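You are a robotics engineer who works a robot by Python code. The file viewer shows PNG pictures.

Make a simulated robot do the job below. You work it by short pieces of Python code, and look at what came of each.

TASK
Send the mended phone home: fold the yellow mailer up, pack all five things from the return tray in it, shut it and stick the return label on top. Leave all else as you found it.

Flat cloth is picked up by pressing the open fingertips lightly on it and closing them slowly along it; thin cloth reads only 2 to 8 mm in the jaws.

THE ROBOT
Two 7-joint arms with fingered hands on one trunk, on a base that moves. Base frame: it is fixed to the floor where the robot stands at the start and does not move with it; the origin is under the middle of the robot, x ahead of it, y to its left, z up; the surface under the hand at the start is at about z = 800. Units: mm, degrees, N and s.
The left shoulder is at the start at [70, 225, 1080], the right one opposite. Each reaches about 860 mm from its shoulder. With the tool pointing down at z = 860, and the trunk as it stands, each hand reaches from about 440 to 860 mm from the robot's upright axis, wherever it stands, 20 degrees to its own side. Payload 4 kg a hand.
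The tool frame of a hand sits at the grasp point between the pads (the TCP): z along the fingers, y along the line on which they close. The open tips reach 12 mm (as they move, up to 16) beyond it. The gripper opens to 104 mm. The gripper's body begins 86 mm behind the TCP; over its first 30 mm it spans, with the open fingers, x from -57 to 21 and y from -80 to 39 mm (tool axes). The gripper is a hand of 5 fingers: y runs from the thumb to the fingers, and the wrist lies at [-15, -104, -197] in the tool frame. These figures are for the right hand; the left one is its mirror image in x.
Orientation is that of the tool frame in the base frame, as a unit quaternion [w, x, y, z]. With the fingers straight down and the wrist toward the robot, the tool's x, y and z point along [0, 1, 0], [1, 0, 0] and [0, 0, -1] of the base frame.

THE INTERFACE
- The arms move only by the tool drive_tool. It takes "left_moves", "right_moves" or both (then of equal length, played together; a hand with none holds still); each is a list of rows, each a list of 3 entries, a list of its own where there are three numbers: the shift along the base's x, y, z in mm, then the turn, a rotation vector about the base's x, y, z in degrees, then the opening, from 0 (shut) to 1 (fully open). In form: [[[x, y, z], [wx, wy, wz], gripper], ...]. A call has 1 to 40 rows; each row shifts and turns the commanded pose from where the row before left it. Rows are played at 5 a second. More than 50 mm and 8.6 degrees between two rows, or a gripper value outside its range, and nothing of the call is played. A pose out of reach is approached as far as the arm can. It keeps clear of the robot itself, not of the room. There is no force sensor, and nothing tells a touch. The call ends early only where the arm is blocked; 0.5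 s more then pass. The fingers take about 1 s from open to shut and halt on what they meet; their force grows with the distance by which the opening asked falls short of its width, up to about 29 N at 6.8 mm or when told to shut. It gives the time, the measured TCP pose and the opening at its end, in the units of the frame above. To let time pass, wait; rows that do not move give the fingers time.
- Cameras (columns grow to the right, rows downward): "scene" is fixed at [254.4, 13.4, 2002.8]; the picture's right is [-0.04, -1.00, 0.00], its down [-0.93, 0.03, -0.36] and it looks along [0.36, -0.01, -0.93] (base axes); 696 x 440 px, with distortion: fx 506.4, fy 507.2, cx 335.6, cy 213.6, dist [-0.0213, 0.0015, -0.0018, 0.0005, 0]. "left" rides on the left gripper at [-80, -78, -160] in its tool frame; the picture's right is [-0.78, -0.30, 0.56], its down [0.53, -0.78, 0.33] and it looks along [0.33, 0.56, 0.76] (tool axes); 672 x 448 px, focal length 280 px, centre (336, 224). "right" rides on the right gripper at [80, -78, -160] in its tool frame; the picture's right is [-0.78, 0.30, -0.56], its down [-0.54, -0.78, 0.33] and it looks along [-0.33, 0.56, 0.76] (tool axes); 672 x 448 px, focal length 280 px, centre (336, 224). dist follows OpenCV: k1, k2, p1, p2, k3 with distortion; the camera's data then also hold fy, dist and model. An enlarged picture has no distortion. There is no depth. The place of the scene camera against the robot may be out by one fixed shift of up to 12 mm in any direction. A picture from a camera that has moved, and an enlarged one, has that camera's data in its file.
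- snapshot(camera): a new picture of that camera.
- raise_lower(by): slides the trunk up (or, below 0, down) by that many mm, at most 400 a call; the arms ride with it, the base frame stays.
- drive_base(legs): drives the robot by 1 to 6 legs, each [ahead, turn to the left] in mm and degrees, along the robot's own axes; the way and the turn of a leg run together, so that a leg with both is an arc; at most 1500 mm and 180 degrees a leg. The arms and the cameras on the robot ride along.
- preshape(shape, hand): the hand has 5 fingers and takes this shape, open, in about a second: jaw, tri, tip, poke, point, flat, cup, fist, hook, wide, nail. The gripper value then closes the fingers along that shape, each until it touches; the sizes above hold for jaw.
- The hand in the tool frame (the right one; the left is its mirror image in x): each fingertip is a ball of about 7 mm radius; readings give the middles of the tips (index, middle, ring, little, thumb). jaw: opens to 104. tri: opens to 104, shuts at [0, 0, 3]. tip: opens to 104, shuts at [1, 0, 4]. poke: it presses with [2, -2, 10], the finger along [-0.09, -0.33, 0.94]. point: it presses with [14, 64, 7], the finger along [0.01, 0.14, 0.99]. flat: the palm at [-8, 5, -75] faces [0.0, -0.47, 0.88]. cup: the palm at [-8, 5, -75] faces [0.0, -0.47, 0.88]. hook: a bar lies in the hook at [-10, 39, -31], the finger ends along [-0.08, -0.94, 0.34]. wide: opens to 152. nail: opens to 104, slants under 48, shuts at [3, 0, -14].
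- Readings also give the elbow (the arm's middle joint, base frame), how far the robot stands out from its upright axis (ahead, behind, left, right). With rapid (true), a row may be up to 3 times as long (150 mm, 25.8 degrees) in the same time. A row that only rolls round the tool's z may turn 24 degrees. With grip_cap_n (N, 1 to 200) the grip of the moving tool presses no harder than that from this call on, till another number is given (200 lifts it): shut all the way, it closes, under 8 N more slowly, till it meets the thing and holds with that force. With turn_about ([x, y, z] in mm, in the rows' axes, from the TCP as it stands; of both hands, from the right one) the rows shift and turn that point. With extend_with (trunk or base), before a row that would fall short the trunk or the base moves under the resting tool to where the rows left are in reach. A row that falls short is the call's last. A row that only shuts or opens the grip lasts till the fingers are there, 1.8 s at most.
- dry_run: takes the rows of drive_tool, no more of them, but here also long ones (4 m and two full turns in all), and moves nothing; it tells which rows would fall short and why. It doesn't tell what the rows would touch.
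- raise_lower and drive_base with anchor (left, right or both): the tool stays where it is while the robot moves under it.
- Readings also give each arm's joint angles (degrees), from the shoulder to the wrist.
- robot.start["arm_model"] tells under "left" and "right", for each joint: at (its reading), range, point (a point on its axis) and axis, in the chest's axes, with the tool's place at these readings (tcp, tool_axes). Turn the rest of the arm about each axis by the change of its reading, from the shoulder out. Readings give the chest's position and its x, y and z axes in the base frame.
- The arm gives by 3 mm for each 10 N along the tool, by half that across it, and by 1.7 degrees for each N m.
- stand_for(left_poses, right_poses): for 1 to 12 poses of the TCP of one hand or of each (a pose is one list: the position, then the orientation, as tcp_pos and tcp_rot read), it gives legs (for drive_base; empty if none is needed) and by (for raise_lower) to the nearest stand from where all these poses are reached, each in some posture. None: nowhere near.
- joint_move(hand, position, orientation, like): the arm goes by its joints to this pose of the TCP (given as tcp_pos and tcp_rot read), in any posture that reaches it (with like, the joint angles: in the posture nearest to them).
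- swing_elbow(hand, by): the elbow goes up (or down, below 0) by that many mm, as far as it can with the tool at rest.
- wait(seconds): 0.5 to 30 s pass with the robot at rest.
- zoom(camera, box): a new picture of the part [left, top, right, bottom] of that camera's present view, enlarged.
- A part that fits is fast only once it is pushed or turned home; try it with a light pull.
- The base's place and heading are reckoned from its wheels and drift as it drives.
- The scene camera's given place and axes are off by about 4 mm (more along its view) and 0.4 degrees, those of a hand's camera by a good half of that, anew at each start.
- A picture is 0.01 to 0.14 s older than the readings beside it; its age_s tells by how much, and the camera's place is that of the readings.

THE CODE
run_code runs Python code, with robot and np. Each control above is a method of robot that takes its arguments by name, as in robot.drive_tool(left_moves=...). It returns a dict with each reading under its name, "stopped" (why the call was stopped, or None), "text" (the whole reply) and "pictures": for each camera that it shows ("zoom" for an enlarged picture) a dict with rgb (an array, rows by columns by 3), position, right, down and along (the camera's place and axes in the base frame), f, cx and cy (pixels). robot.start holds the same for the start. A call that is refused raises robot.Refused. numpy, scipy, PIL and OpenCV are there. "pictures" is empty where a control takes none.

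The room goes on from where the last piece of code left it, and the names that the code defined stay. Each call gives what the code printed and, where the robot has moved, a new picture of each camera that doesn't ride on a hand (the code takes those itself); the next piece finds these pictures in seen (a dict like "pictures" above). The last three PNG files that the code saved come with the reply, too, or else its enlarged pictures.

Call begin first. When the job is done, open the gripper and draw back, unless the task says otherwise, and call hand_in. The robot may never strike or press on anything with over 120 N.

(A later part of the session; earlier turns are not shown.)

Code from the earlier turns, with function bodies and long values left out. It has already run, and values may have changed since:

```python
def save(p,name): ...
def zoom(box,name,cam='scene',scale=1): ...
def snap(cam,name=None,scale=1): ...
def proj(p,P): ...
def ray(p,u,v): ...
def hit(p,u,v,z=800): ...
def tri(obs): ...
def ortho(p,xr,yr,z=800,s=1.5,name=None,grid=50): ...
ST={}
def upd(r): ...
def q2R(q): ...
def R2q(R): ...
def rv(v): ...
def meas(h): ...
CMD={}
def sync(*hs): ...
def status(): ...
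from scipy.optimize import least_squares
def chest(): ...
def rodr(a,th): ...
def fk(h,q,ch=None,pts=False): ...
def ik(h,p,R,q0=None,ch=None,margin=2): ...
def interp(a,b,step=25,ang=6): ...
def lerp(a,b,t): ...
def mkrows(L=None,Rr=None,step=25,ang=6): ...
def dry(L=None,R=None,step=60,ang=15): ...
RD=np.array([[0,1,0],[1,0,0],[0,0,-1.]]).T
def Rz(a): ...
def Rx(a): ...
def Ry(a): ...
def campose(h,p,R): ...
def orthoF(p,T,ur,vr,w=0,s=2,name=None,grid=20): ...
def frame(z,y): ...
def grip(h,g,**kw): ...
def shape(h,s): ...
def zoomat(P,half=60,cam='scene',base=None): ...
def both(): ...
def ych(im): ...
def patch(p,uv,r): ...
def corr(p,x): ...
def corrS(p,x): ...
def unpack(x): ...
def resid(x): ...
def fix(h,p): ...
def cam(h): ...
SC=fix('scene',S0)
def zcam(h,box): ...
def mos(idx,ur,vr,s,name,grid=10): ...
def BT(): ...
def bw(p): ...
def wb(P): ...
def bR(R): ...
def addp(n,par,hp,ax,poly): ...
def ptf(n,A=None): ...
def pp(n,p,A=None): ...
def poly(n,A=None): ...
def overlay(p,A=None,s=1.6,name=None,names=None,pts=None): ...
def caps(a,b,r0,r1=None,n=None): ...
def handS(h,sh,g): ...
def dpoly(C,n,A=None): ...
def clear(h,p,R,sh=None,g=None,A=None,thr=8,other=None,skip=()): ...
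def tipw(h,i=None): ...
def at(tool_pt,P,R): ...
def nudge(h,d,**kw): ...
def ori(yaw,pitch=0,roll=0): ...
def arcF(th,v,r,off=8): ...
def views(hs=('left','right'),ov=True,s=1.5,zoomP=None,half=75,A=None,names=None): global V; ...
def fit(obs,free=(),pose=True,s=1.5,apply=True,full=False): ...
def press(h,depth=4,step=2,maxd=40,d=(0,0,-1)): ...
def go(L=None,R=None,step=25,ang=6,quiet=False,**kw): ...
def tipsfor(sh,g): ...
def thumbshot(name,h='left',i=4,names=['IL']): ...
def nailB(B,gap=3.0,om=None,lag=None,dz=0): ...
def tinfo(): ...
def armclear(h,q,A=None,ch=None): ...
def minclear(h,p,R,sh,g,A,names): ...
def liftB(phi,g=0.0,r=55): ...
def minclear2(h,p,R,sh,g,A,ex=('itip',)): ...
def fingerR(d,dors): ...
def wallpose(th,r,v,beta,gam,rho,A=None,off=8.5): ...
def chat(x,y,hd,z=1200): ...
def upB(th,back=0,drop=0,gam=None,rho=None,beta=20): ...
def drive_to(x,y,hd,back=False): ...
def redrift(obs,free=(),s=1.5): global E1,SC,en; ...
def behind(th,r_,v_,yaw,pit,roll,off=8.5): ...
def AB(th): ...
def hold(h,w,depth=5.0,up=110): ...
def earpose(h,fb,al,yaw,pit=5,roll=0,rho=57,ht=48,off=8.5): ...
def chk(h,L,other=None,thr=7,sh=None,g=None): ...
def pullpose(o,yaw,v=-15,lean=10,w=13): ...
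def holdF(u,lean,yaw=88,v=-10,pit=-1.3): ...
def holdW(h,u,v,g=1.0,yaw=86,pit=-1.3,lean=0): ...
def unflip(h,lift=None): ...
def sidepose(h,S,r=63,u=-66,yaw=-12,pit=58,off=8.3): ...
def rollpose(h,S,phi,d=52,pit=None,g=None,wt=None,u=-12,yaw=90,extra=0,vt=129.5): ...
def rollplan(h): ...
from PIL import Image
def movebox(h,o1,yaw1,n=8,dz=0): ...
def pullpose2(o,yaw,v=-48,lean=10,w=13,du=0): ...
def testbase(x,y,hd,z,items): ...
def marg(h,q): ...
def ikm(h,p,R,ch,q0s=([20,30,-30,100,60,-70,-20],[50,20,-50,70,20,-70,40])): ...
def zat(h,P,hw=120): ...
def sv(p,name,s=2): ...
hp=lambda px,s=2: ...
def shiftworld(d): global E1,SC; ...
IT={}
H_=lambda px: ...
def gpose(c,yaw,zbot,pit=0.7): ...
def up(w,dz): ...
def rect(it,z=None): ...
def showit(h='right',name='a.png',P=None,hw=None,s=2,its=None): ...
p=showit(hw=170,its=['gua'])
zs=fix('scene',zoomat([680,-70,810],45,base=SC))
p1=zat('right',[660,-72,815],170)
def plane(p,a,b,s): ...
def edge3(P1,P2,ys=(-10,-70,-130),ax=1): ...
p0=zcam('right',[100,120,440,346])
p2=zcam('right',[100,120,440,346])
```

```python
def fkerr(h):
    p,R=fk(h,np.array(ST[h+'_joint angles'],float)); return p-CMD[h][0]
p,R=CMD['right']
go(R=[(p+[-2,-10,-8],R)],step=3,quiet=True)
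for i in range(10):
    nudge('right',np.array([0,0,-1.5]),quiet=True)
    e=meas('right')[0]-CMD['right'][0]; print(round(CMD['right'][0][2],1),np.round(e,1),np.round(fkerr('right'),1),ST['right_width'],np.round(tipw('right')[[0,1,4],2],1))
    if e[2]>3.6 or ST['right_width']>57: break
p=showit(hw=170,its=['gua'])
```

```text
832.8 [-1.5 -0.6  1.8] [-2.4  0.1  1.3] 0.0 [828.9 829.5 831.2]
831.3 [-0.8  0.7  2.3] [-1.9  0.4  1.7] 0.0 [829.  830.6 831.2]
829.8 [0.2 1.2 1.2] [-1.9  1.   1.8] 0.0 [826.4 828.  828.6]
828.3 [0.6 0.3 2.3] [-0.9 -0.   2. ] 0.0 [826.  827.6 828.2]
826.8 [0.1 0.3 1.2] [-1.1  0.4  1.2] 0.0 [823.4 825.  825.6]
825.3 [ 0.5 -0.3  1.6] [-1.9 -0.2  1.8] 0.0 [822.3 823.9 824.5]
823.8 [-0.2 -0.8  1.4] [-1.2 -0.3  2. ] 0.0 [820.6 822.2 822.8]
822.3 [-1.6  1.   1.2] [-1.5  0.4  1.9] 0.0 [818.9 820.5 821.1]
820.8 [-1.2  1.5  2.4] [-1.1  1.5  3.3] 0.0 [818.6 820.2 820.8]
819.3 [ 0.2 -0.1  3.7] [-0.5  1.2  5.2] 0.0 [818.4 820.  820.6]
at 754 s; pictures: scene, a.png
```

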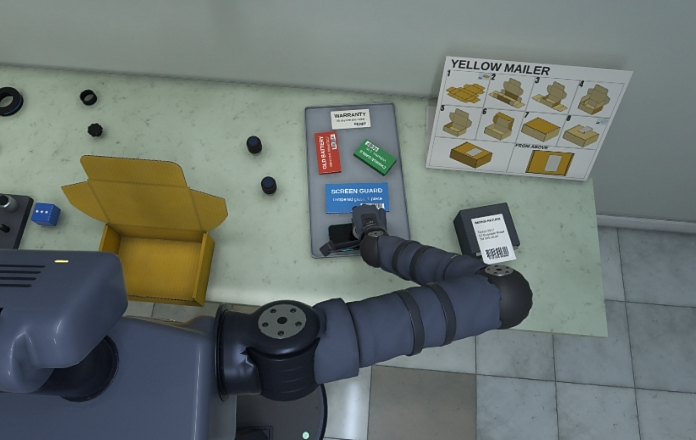

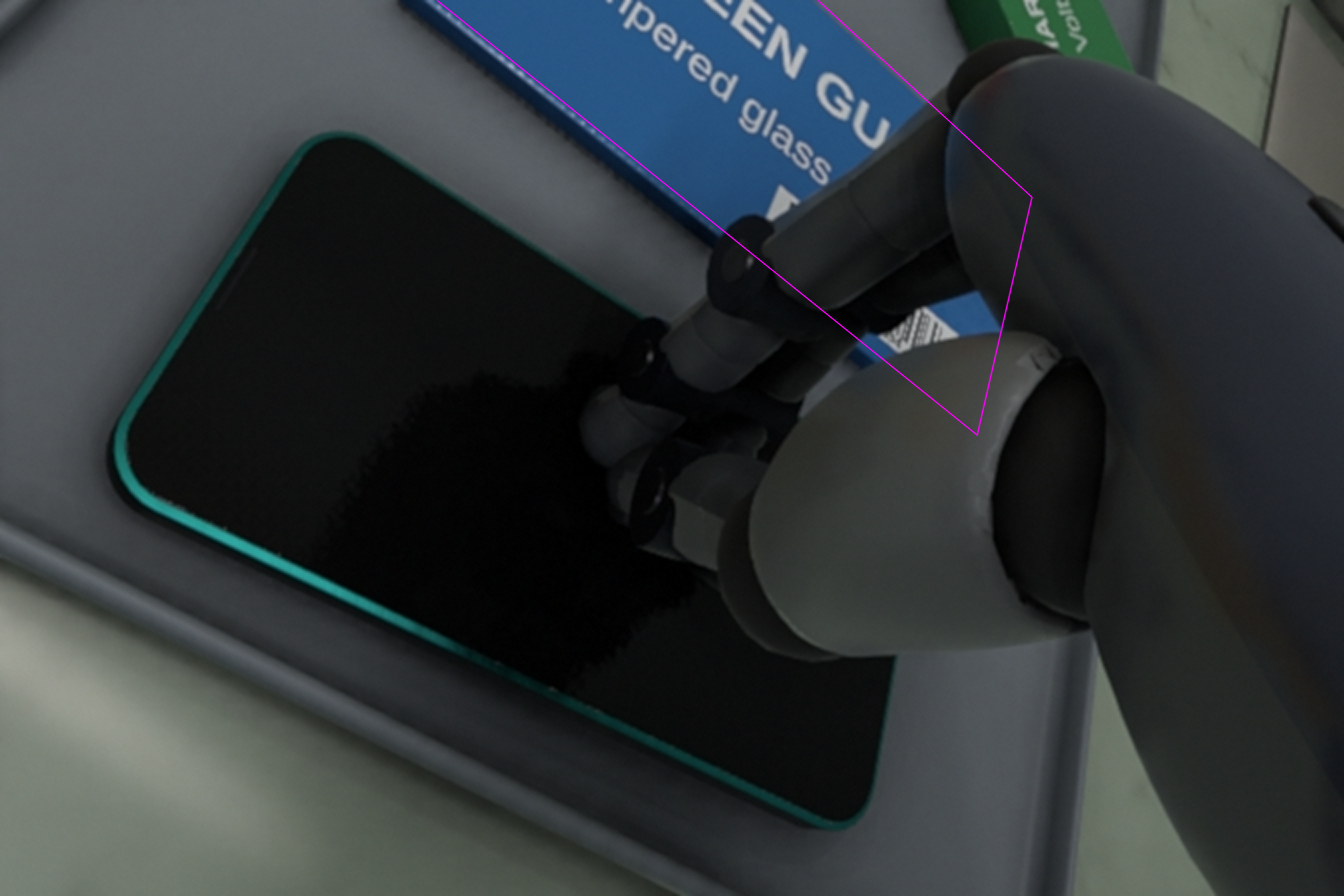

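```python
p,R=CMD['right']
go(R=[(p+[0,0,20],R),(p+[0,0,45],R,0.8)],step=10,quiet=True)
p1=zat('right',[660,-72,813],170); sv(p1,'a.png',2)
go(R=[(p+[20,-140,130],R)],quiet=True)
zs=fix('scene',zoomat([680,-70,810],45,base=SC)); sv(zs,'b.png',2)
```

```text
at 761 s; pictures: scene, a.png, b.png
```

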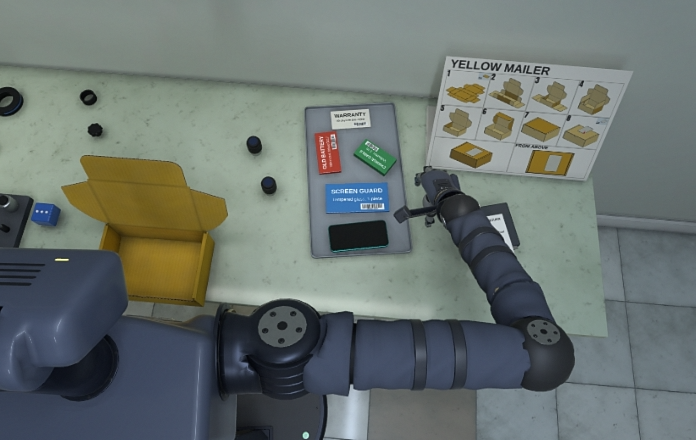

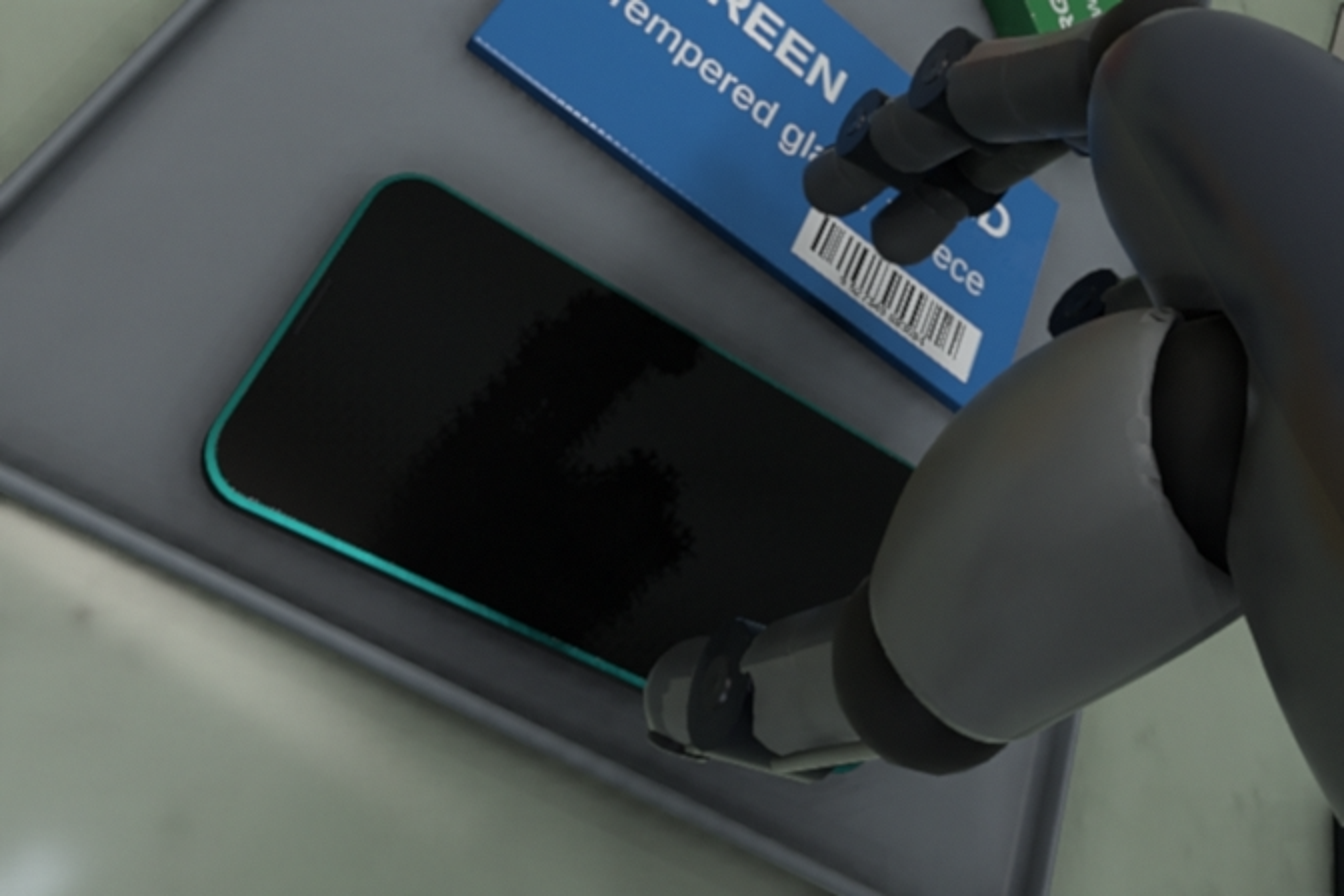

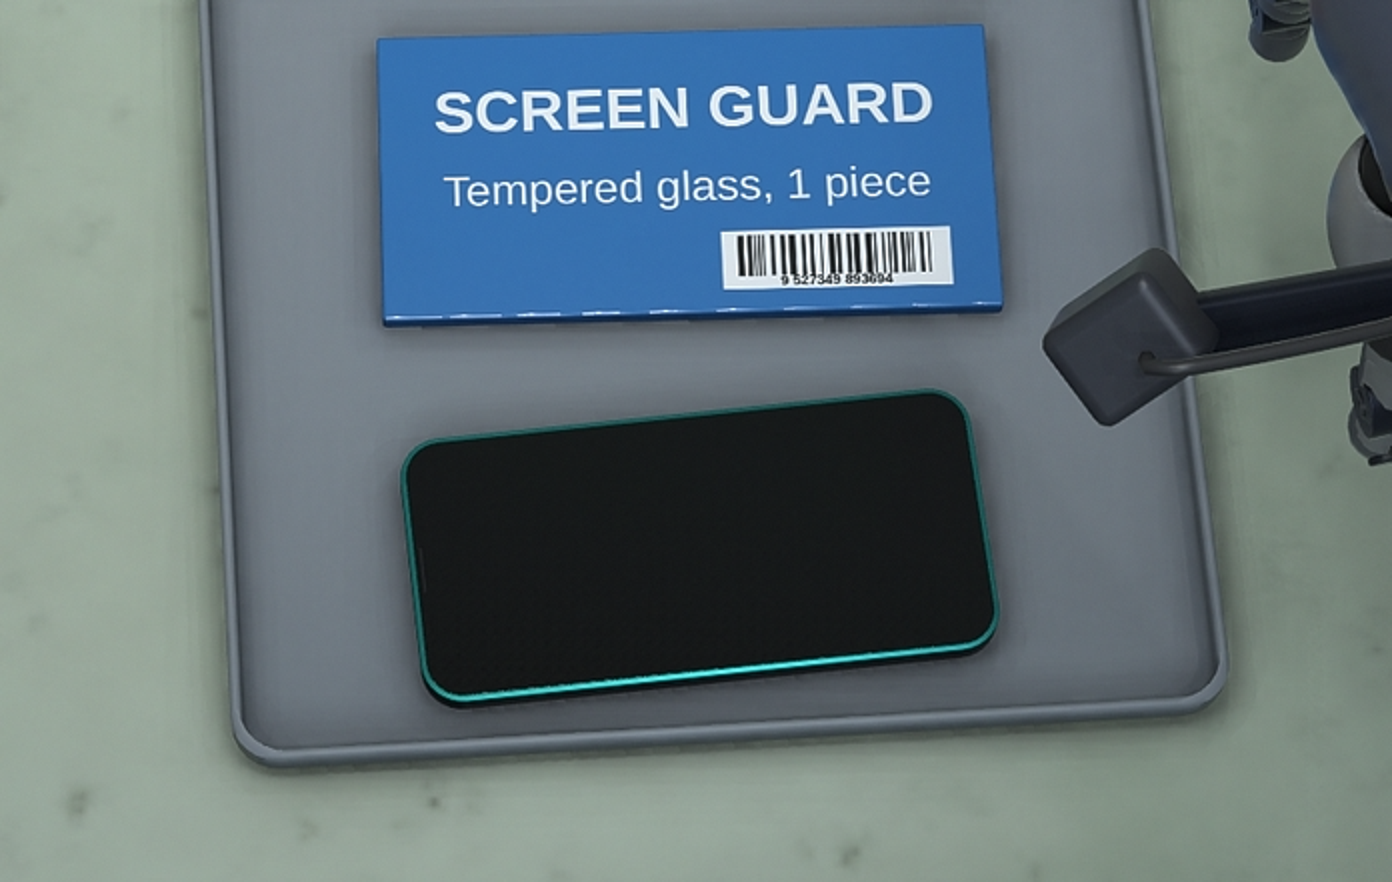

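```python
def rectfit(p,far,near,left,right,z,s=2):
    H_=lambda px: hit(p,*hp(px,s),z=z)
    f1,f2=map(H_,far); n1,n2=map(H_,near); l1,l2=map(H_,left); r1,r2=map(H_,right)
    d=(f1-f2)+(n1-n2); d/=np.linalg.norm(d); n_=np.array([d[1],-d[0],0])
    c=n_*np.mean([q@n_ for q in (f1,f2,n1,n2)])+d*np.mean([q@d for q in (l1,l2,r1,r2)])+[0,0,z]
    return dict(c=c,L=((l1+l2-r1-r2)/2)@d,W=((f1+f2-n1-n2)/2)@n_,yaw=np.degrees(np.arctan2(n_[1],n_[0])))
a=rectfit(zs,[(440,438),(925,388)],[(465,702),(965,650)],[(400,475),(420,665)],[(970,420),(999,610)],812.5); print(a)
IT['pho'].update(a)
for z in (808,811,814): print(z,'rim inner(top edge)',np.round(hit(zs,*hp((720,724)),z=z),1),'outer',np.round(hit(zs,*hp((720,742)),z=z),1),'hand: ',np.round(hit(p1,*hp((560,722)),z=z),1),np.round(hit(p1,*hp((560,758)),z=z),1))
print('hand cam phone near edge',np.round(hit(p1,*hp((600,668)),z=812.5),1),'far',np.round(hit(p1,*hp((700,340)),z=812.5),1))
print('scene phone near edge',np.round(hit(zs,*hp((715,677)),z=812.5),1),'far',np.round(hit(zs,*hp((690,412)),z=812.5),1))
```

```text
{'c': array([651.8, -67.2, 812.5]), 'L': np.float64(145.6620612605036), 'W': np.float64(70.18333990661512), 'yaw': np.float64(3.7135824674119084)}
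808 rim inner(top edge) [605.6 -70.1 808. ] outer [601.  -69.8 808. ] hand:  [605.5 -75.8 808. ] [600.3 -78.7 808. ]
811 rim inner(top edge) [604.8 -69.9 811. ] outer [600.1 -69.6 811. ] hand:  [605.1 -74.6 811. ] [599.9 -77.6 811. ]
814 rim inner(top edge) [603.9 -69.7 814. ] outer [599.2 -69.4 814. ] hand:  [604.7 -73.5 814. ] [599.5 -76.4 814. ]
hand cam phone near edge [616.1 -76.9 812.5] far [685.1 -66.3 812.5]
scene phone near edge [616.5 -69.3 812.5] far [687.1 -67.3 812.5]
at 761 s; pictures: none, as the robot has not moved
```

```python
def touch(h,zmin,step=1.2,rise=2.2,d=(0,0,-1),verbose=True,n=25):
    d=np.array(d,float); base=[]; log=[]
    for i in range(n):
        e=(fkerr(h)@-d+(meas(h)[0]-CMD[h][0])@-d)/2; log.append((round(CMD[h][0][2],1),round(e,1)))
        if i<2: base.append(e)
        elif e-np.mean(base)>rise: break
        if CMD[h][0][2]<zmin: print('zmin'); break
        nudge(h,d*step,quiet=True)
    if verbose: print('touch',[(float(a),float(b)) for a,b in log],'tips',np.round(tipw(h)[[0,1,4]],1).tolist())
    return e-np.mean(base)
it=IT['pho']; ex=Rz(it['yaw'])@np.array([1.,0,0]); c0=it['c']+ex*4.5
R=Rz(it['yaw'])@Ry(-0.7)@RD
P=lambda c,z: np.array([c[0],c[1],z])
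go(R=[(P(c0,900),R,0.76),(P(c0,835),R)],step=20,quiet=True)
go(R=[(P(c0,818),R)],step=3,quiet=True); print(np.round(tipw('right')[[0,1,4]],1).tolist(),fkerr('right').round(1))
go(R=[(P(c0+ex*7,818),R),(P(c0+ex*3.5,818),R)],step=2,quiet=True); print(np.round(tipw('right')[[0,1,4]],1).tolist(),fkerr('right').round(1))
touch('right',809)
p=showit(hw=170,its=['gua'])
```

```text
[[703.2, -53.1, 817.9], [705.7, -71.6, 817.9], [609.6, -70.0, 818.5]] [0.6 0.9 5.5]
[[703.3, -53.2, 817.3], [705.8, -71.8, 817.2], [609.0, -70.1, 820.0]] [-0.7  0.3  4.5]
touch [(818.0, 4.1), (816.8, 5.6), (815.6, 6.3), (814.4, 7.2)] tips [[703.9, -53.0, 816.8], [706.4, -71.6, 816.7], [610.3, -70.5, 819.9]]
at 771 s; pictures: scene, a.png
```

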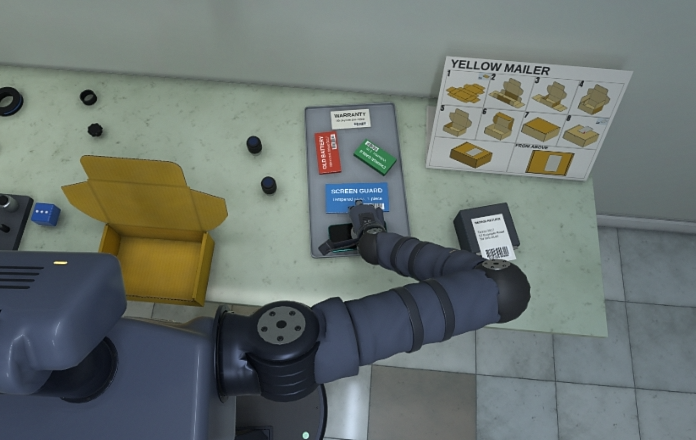

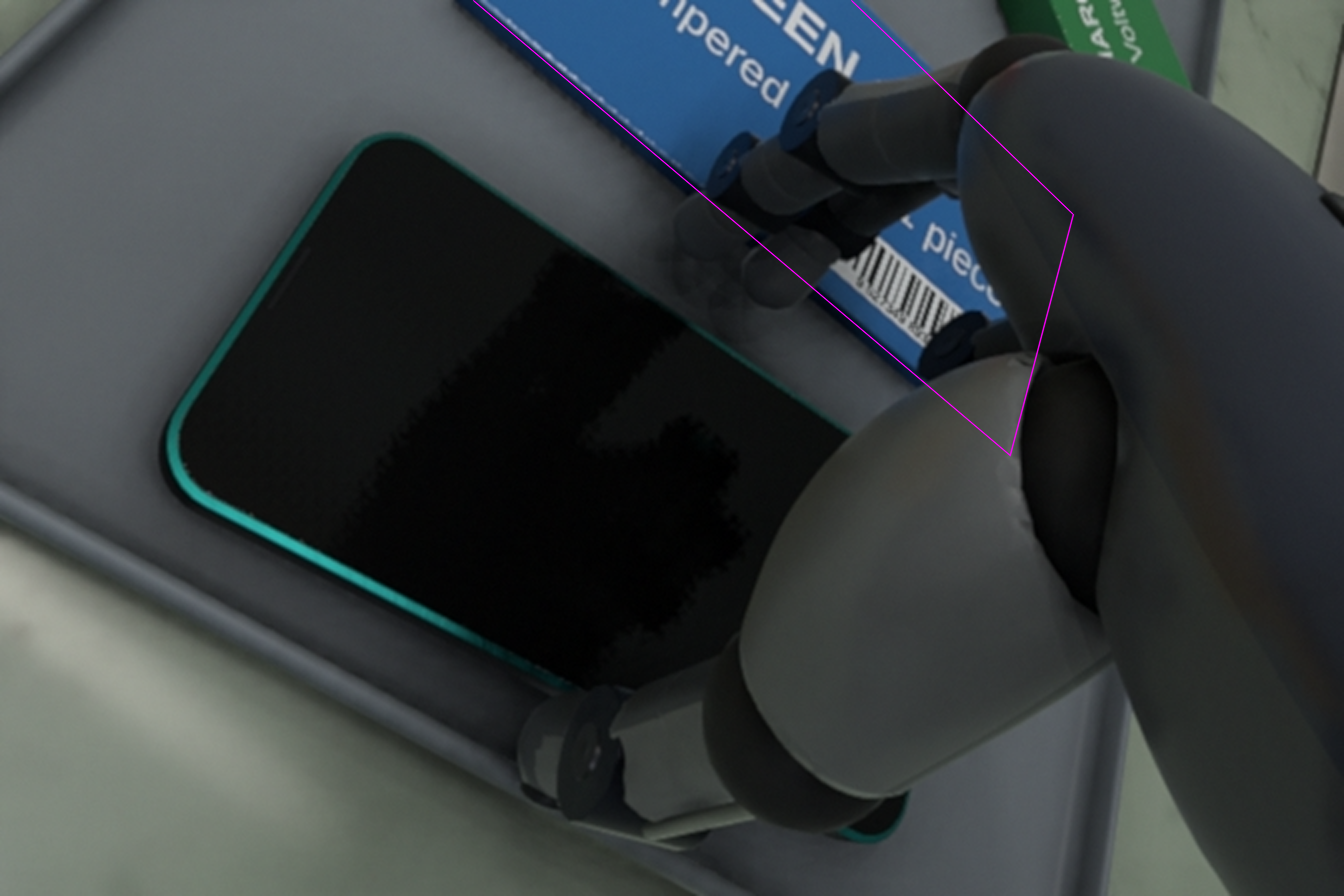

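```python
p,R=CMD['right']
go(R=[(p+[0,0,12],R),(p+[0,0,45],R)],step=6,quiet=True)
p1=zat('right',[660,-72,813],170)
go(R=[(p+[20,-150,130],R)],quiet=True)
z2=fix('scene',zoomat([680,-70,810],45,base=SC))
Image.fromarray(((zs['rgb'].astype(int)+z2['rgb'])//2).astype(np.uint8)).resize((1392,880),Image.BICUBIC).save('b.png')
go(R=[(np.array([660,-20,930.]),Rz(-25)@RD)],quiet=True)
p3=zat('right',[620,20,813],110); sv(p3,'a.png',2)
```

```text
at 780 s; pictures: scene, b.png, a.png
```

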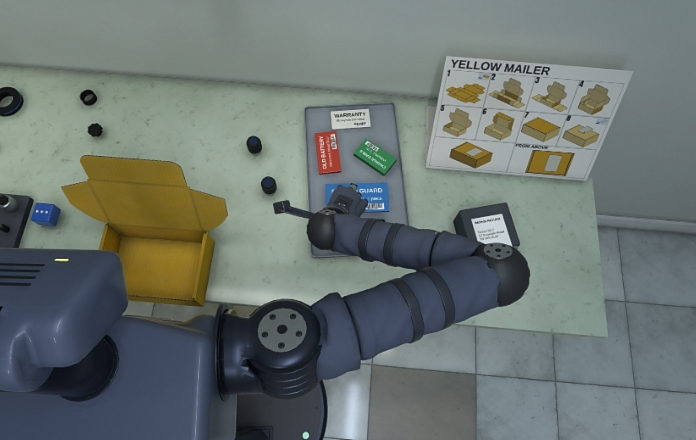

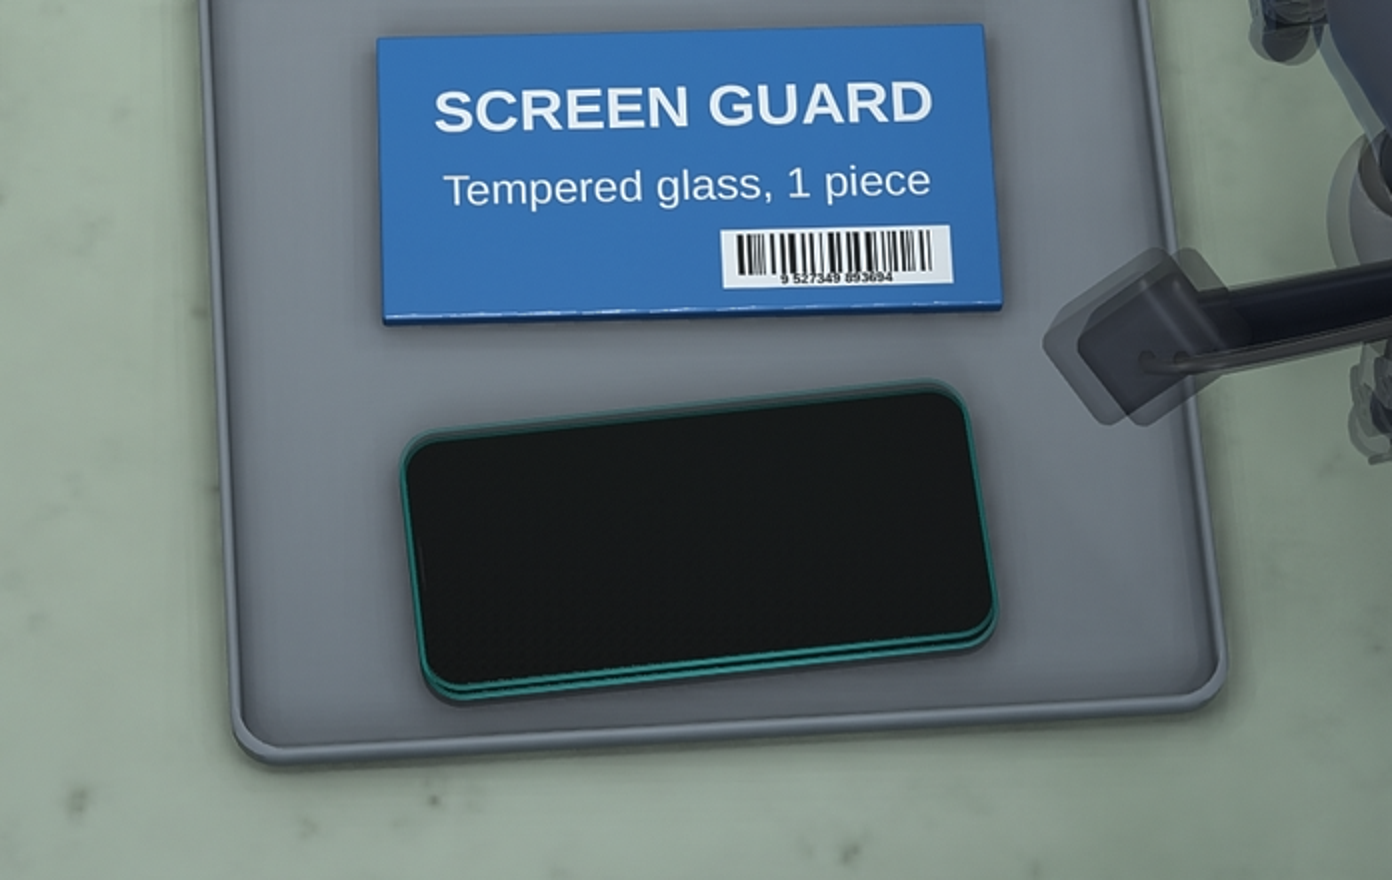

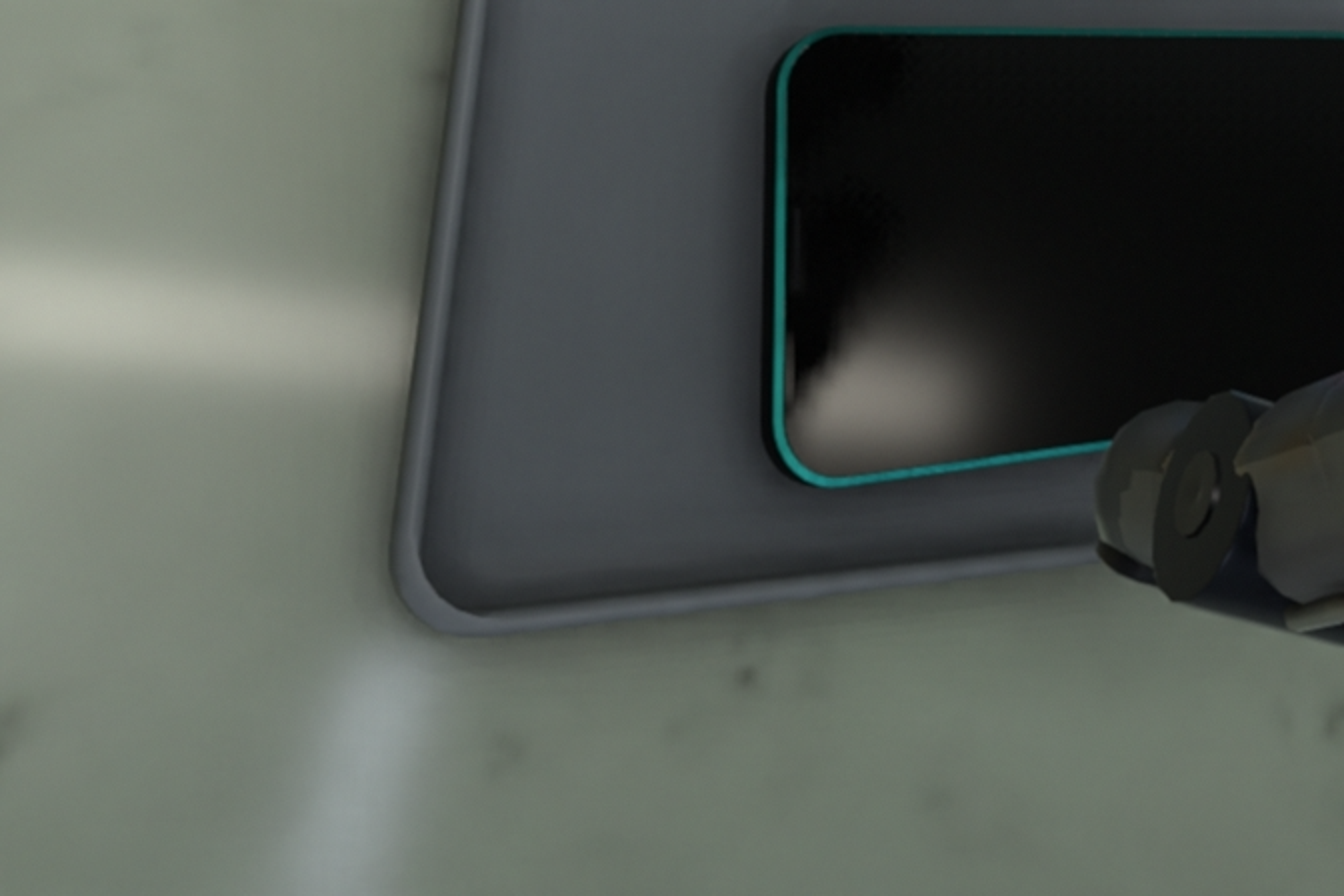

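```python
IT['pho']['c']=IT['pho']['c']+[3,0,0]
def orient(yaw): return Rz(yaw)@Ry(-0.7)@RD
it=IT['gua']; R=orient(it['yaw']); c0=it['c']+[-0.5,0.5,0]
go(R=[(P(c0,900),R,0.88),(P(c0,830),R)],step=20,quiet=True)
go(R=[(P(c0,820),R)],step=3,quiet=True)
touch('right',808)
status()
p=showit(hw=170,its=['gua','pho'])
```

```text
touch [(820.0, 1.1), (818.8, 1.2), (817.6, 2.1), (816.4, 1.5), (815.2, 1.8), (814.0, 1.6), (812.8, 2.5), (811.6, 3.0), (810.4, 4.0)] tips [[808.5, -59.7, 810.2], [807.6, -78.9, 811.5], [702.6, -66.5, 810.5]]
left p [ 382.1  762.5 1040.8] err [-1.3  1.2  0.7] rot err [-0.1 -0.1  0. ] w 96.2 jaw q [  54.6  143.2 -101.5  123.8  148.5  -49.9 -110.8] elb [ 128.9  738.5 1446.1]
right p [755.2 -68.1 814.2] err [1.1 1.9 3.8] rot err [-0.4 -0.2  0.1] w 93.7 tri q [  62.5   64.7 -110.    96.8   12.7  -31.2   87.8] elb [ 469.4 -218.6 1223.6]
t 791.1 stopped None base [262.6, 300.0, -0.6] chest [262.4, 298.3, 1301.6]
at 791 s; pictures: scene, a.png
```

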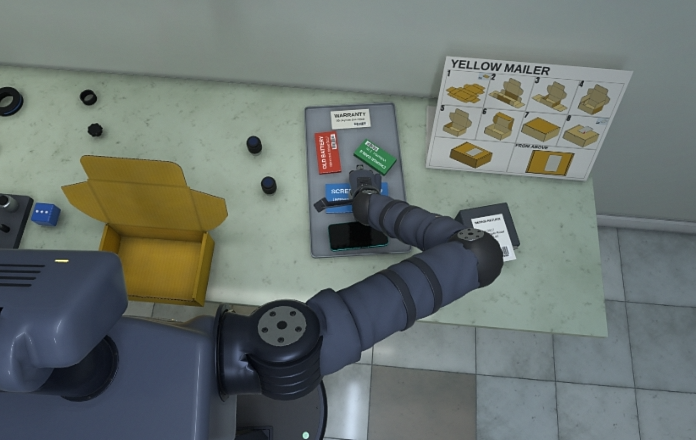

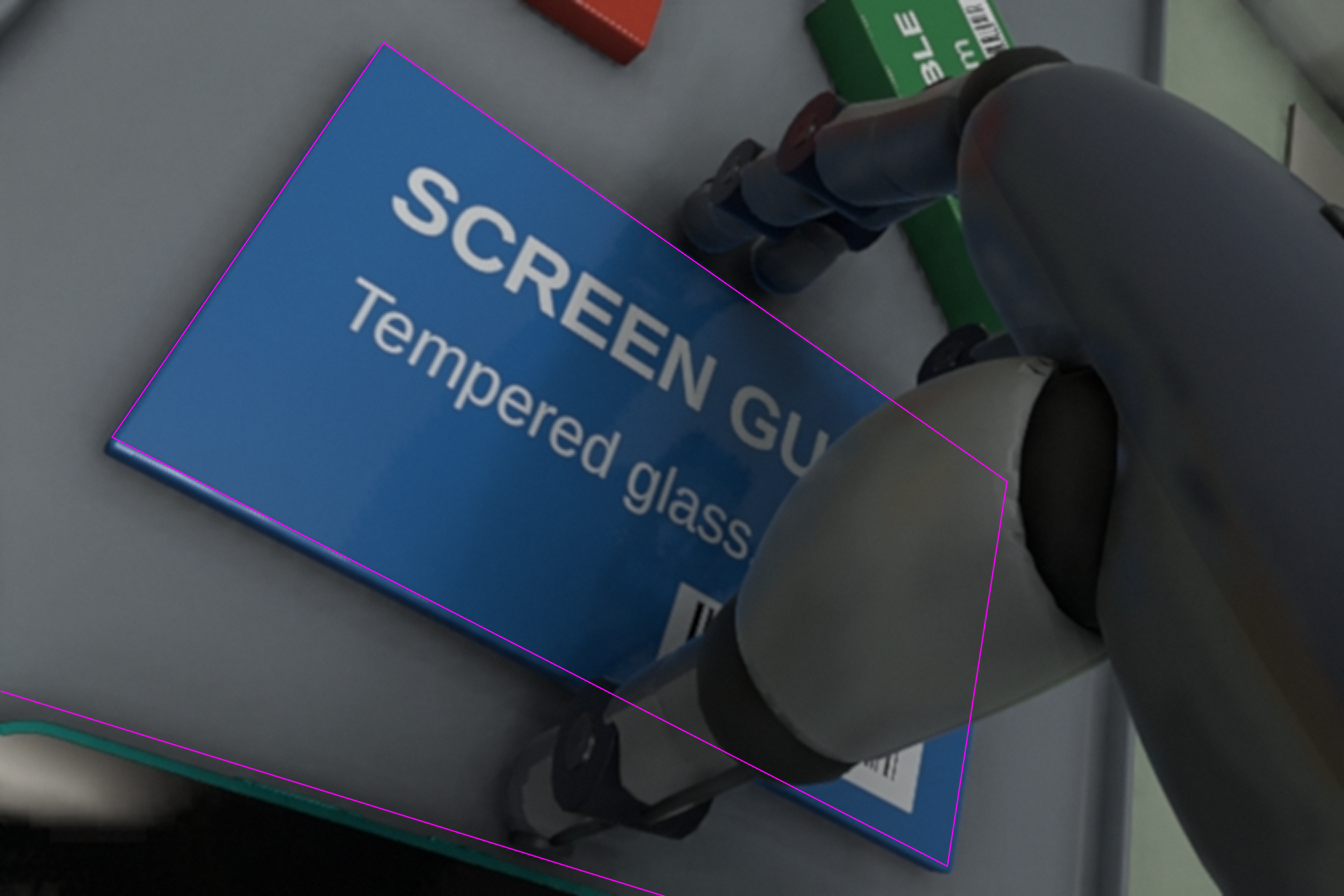

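```python
nudge('right',np.array([0,0,1.3]),quiet=True)
grip('right',0,grip_cap_n=10)
print(ST['right_width'],np.round(tipw('right')[[0,1,4]],1).tolist(),fkerr('right').round(1))
ZB=[100,120,440,346]
p0=zcam('right',ZB)
p,R=CMD['right']
go(R=[(p+[0,0,12],R)],step=4,quiet=True)
print(ST['right_width'],np.round(tipw('right')[[0,1,4]],1).tolist(),fkerr('right').round(1))
upd(robot.wait(seconds=2)); print(ST['right_width'])
p2=zcam('right',ZB)
Image.fromarray(np.vstack([p0['rgb'],p2['rgb']])).resize((1008,1344)).save('a.png')
```

```text
80.5 [[797.4, -61.3, 810.8], [796.8, -78.8, 811.8], [706.5, -67.4, 811.2]] [-2.8  1.5  3.6]
69.8 [[794.5, -60.4, 820.5], [796.8, -77.7, 820.5], [712.5, -67.8, 821.2]] [-1.4  1.   1.4]
69.7
at 798 s; pictures: scene, a.png
```

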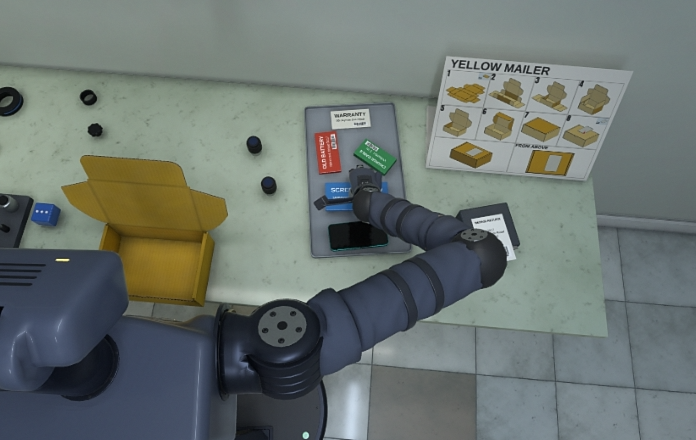

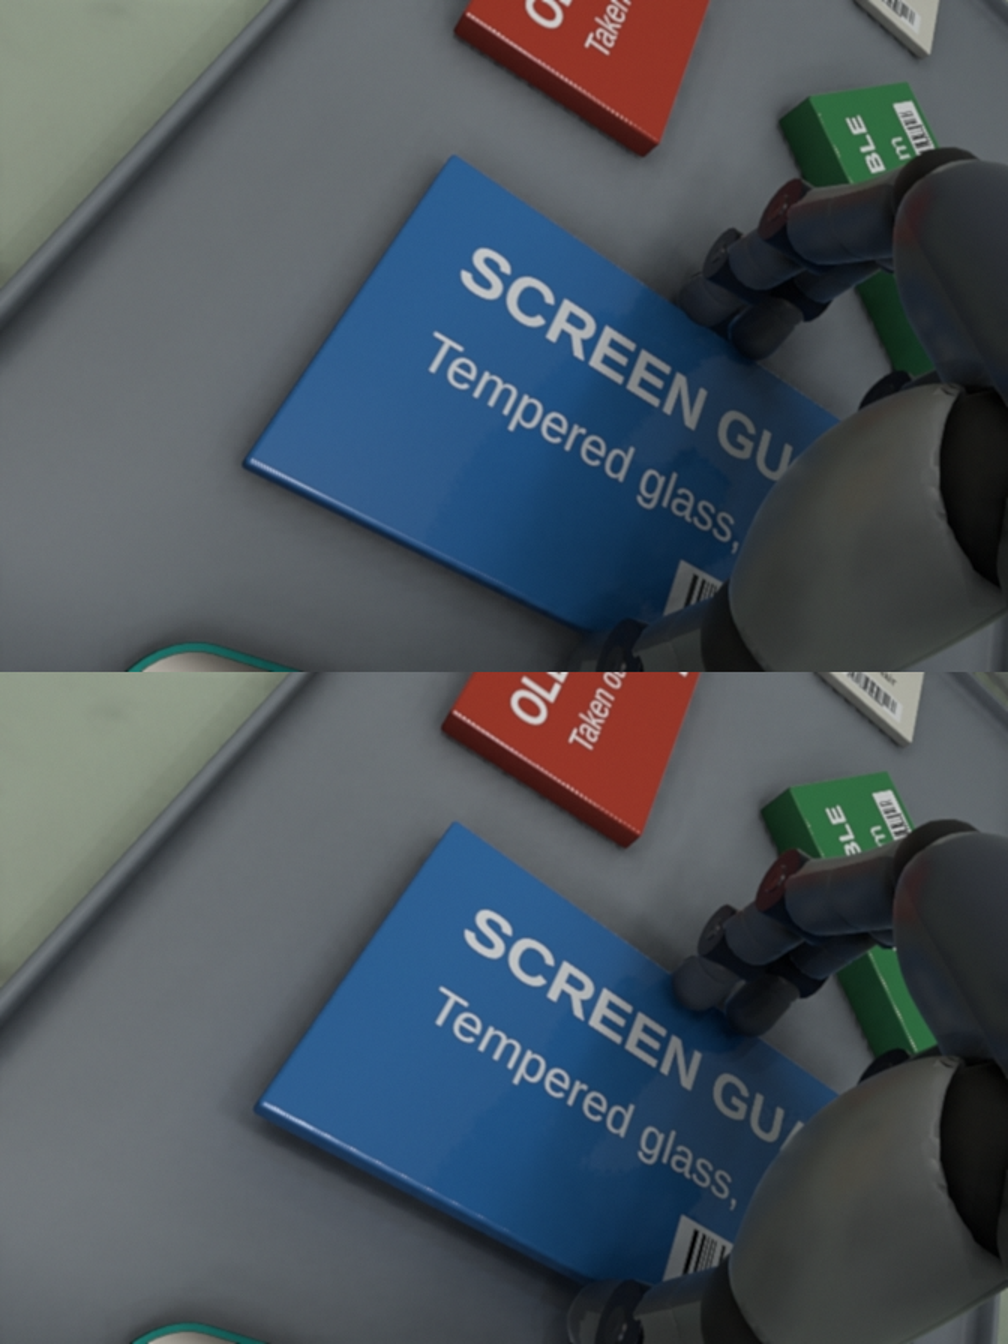

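```python
z2=fix('scene',zoomat([750,-70,815],45,base=SC)); sv(z2,'b.png',2)
p3=zcam('right',[130,140,490,380]); sv(p3,'a.png',2)
```

```text
at 801 s; pictures: b.png, a.png
```

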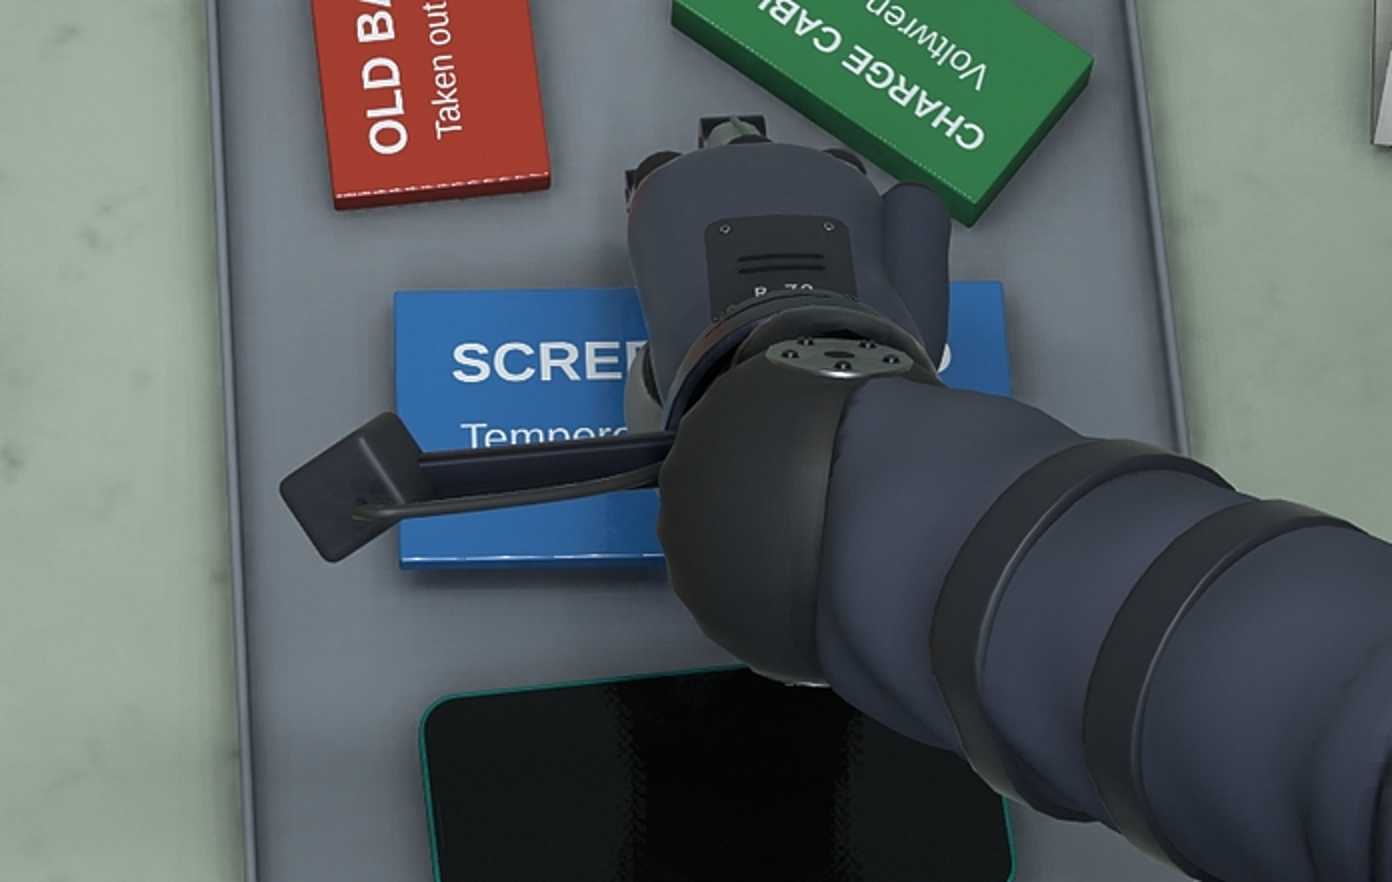

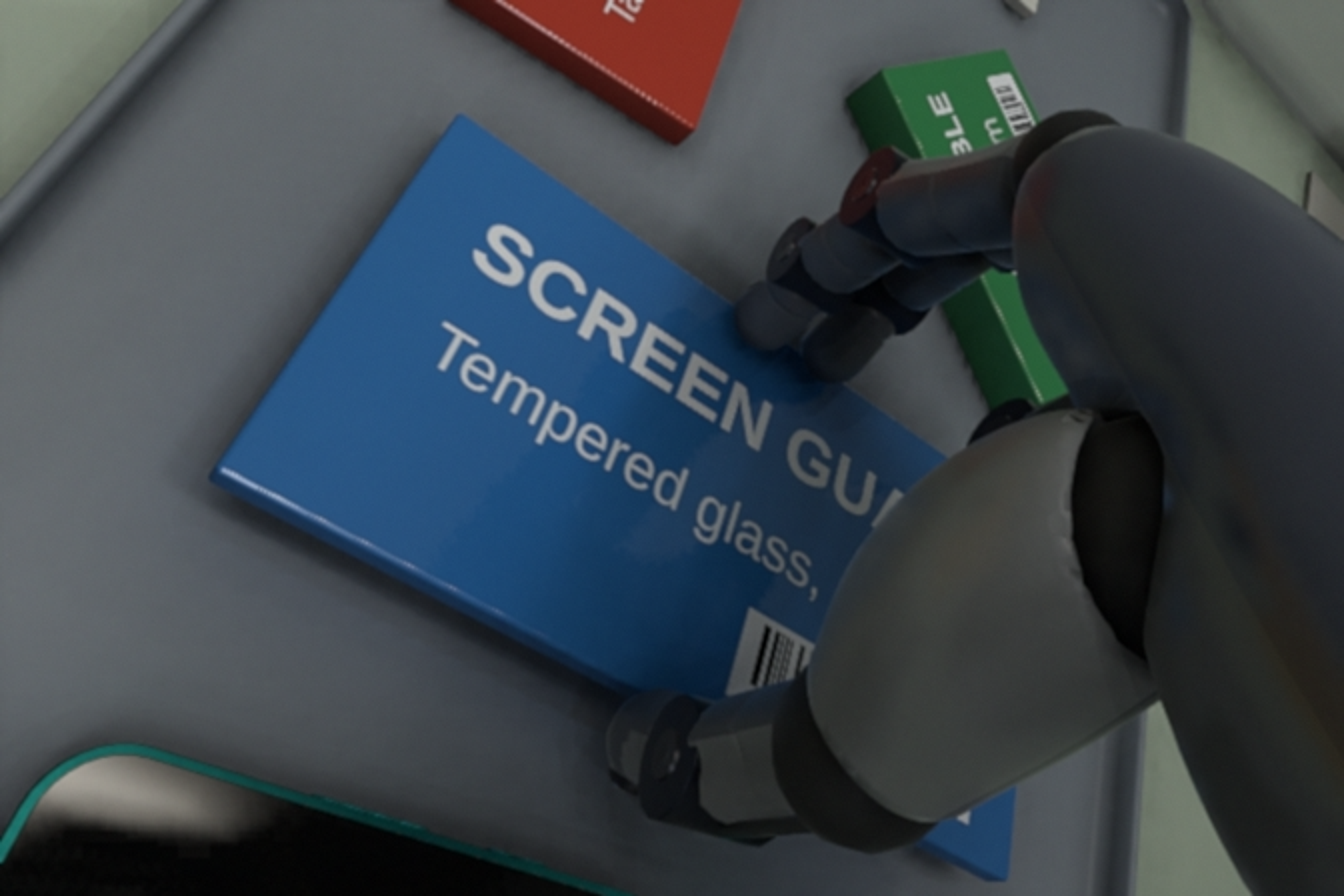

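```python
def fitrect(obs,W,L,x0):
    # obs: (cam, (a,b) signs or pair for edge, px)
    def pose(x): return x[:3],Rz(x[5])@Ry(x[4])@Rx(x[3])
    def res(x):
        c,R=pose(x); r=[]
        for p,ab,px in obs:
            d=ray(p,*hp(px)); ab=np.array(ab,float)
            if ab.ndim==1:
                X=c+R@[ab[0]*W/2,ab[1]*L/2,0]-p['position']; r.append(X-d*(X@d))
            else:
                a=c+R@[ab[0,0]*W/2,ab[0,1]*L/2,0]; b=c+R@[ab[1,0]*W/2,ab[1,1]*L/2,0]; n=np.cross(b-a,d); n/=np.linalg.norm(n); r.append(n*((a-p['position'])@n))
        return np.concatenate(r)
    s=least_squares(res,x0); print(np.round(s.x,1),np.round(np.linalg.norm(s.fun.reshape(-1,3),axis=1),1)); return pose(s.x)
c,Rg=fitrect([(p3,(1,1),(459,115)),(p3,(-1,1),(215,470)),(p3,(-1,-1),(1007,876)),(p3,((1,1),(1,-1)),(945,457)),(z2,(1,1),(394,292)),(z2,(1,-1),(1002,282)),(z2,(-1,1),(400,560))],79,159.4,[756,-70,818,0,0,-1.4])
print('tips in guard frame',np.round((tipw('right')[[0,1,4]]-c)@Rg,1))
```

```text
[755.1 -69.5 818.7   0.6   5.6  -1.1] [0.6 1.  0.1 0.3 0.5 0.4 0.9]
tips in guard frame [[ 39.    9.5   5.8]
 [ 40.4  -7.7   6.8]
 [-42.8   2.1  -1.8]]
at 801 s; pictures: none, as the robot has not moved
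```

```python
p,R=CMD['right']
go(R=[(p+[0,0,-6],R)],step=2,quiet=True); print(ST['right_width'],np.round(tipw('right')[[0,1,4]],1).tolist(),fkerr('right').round(1))
grip('right',0.9,grip_cap_n=10); print(ST['right_width'],np.round(tipw('right')[[0,1,4]],1).tolist(),fkerr('right').round(1))
go(R=[(P(p,822),R)],step=2,quiet=True)
p3=zcam('right',[130,140,490,380]); sv(p3,'a.png',2)
```

```text
67.5 [[794.5, -60.7, 816.1], [795.6, -78.0, 816.8], [712.0, -68.1, 815.9]] [-0.3  0.2  3.4]
94.0 [[807.3, -62.4, 814.9], [806.7, -78.7, 814.9], [698.0, -68.2, 814.9]] [-0.9 -0.1  1.5]
at 806 s; pictures: scene, a.png
```

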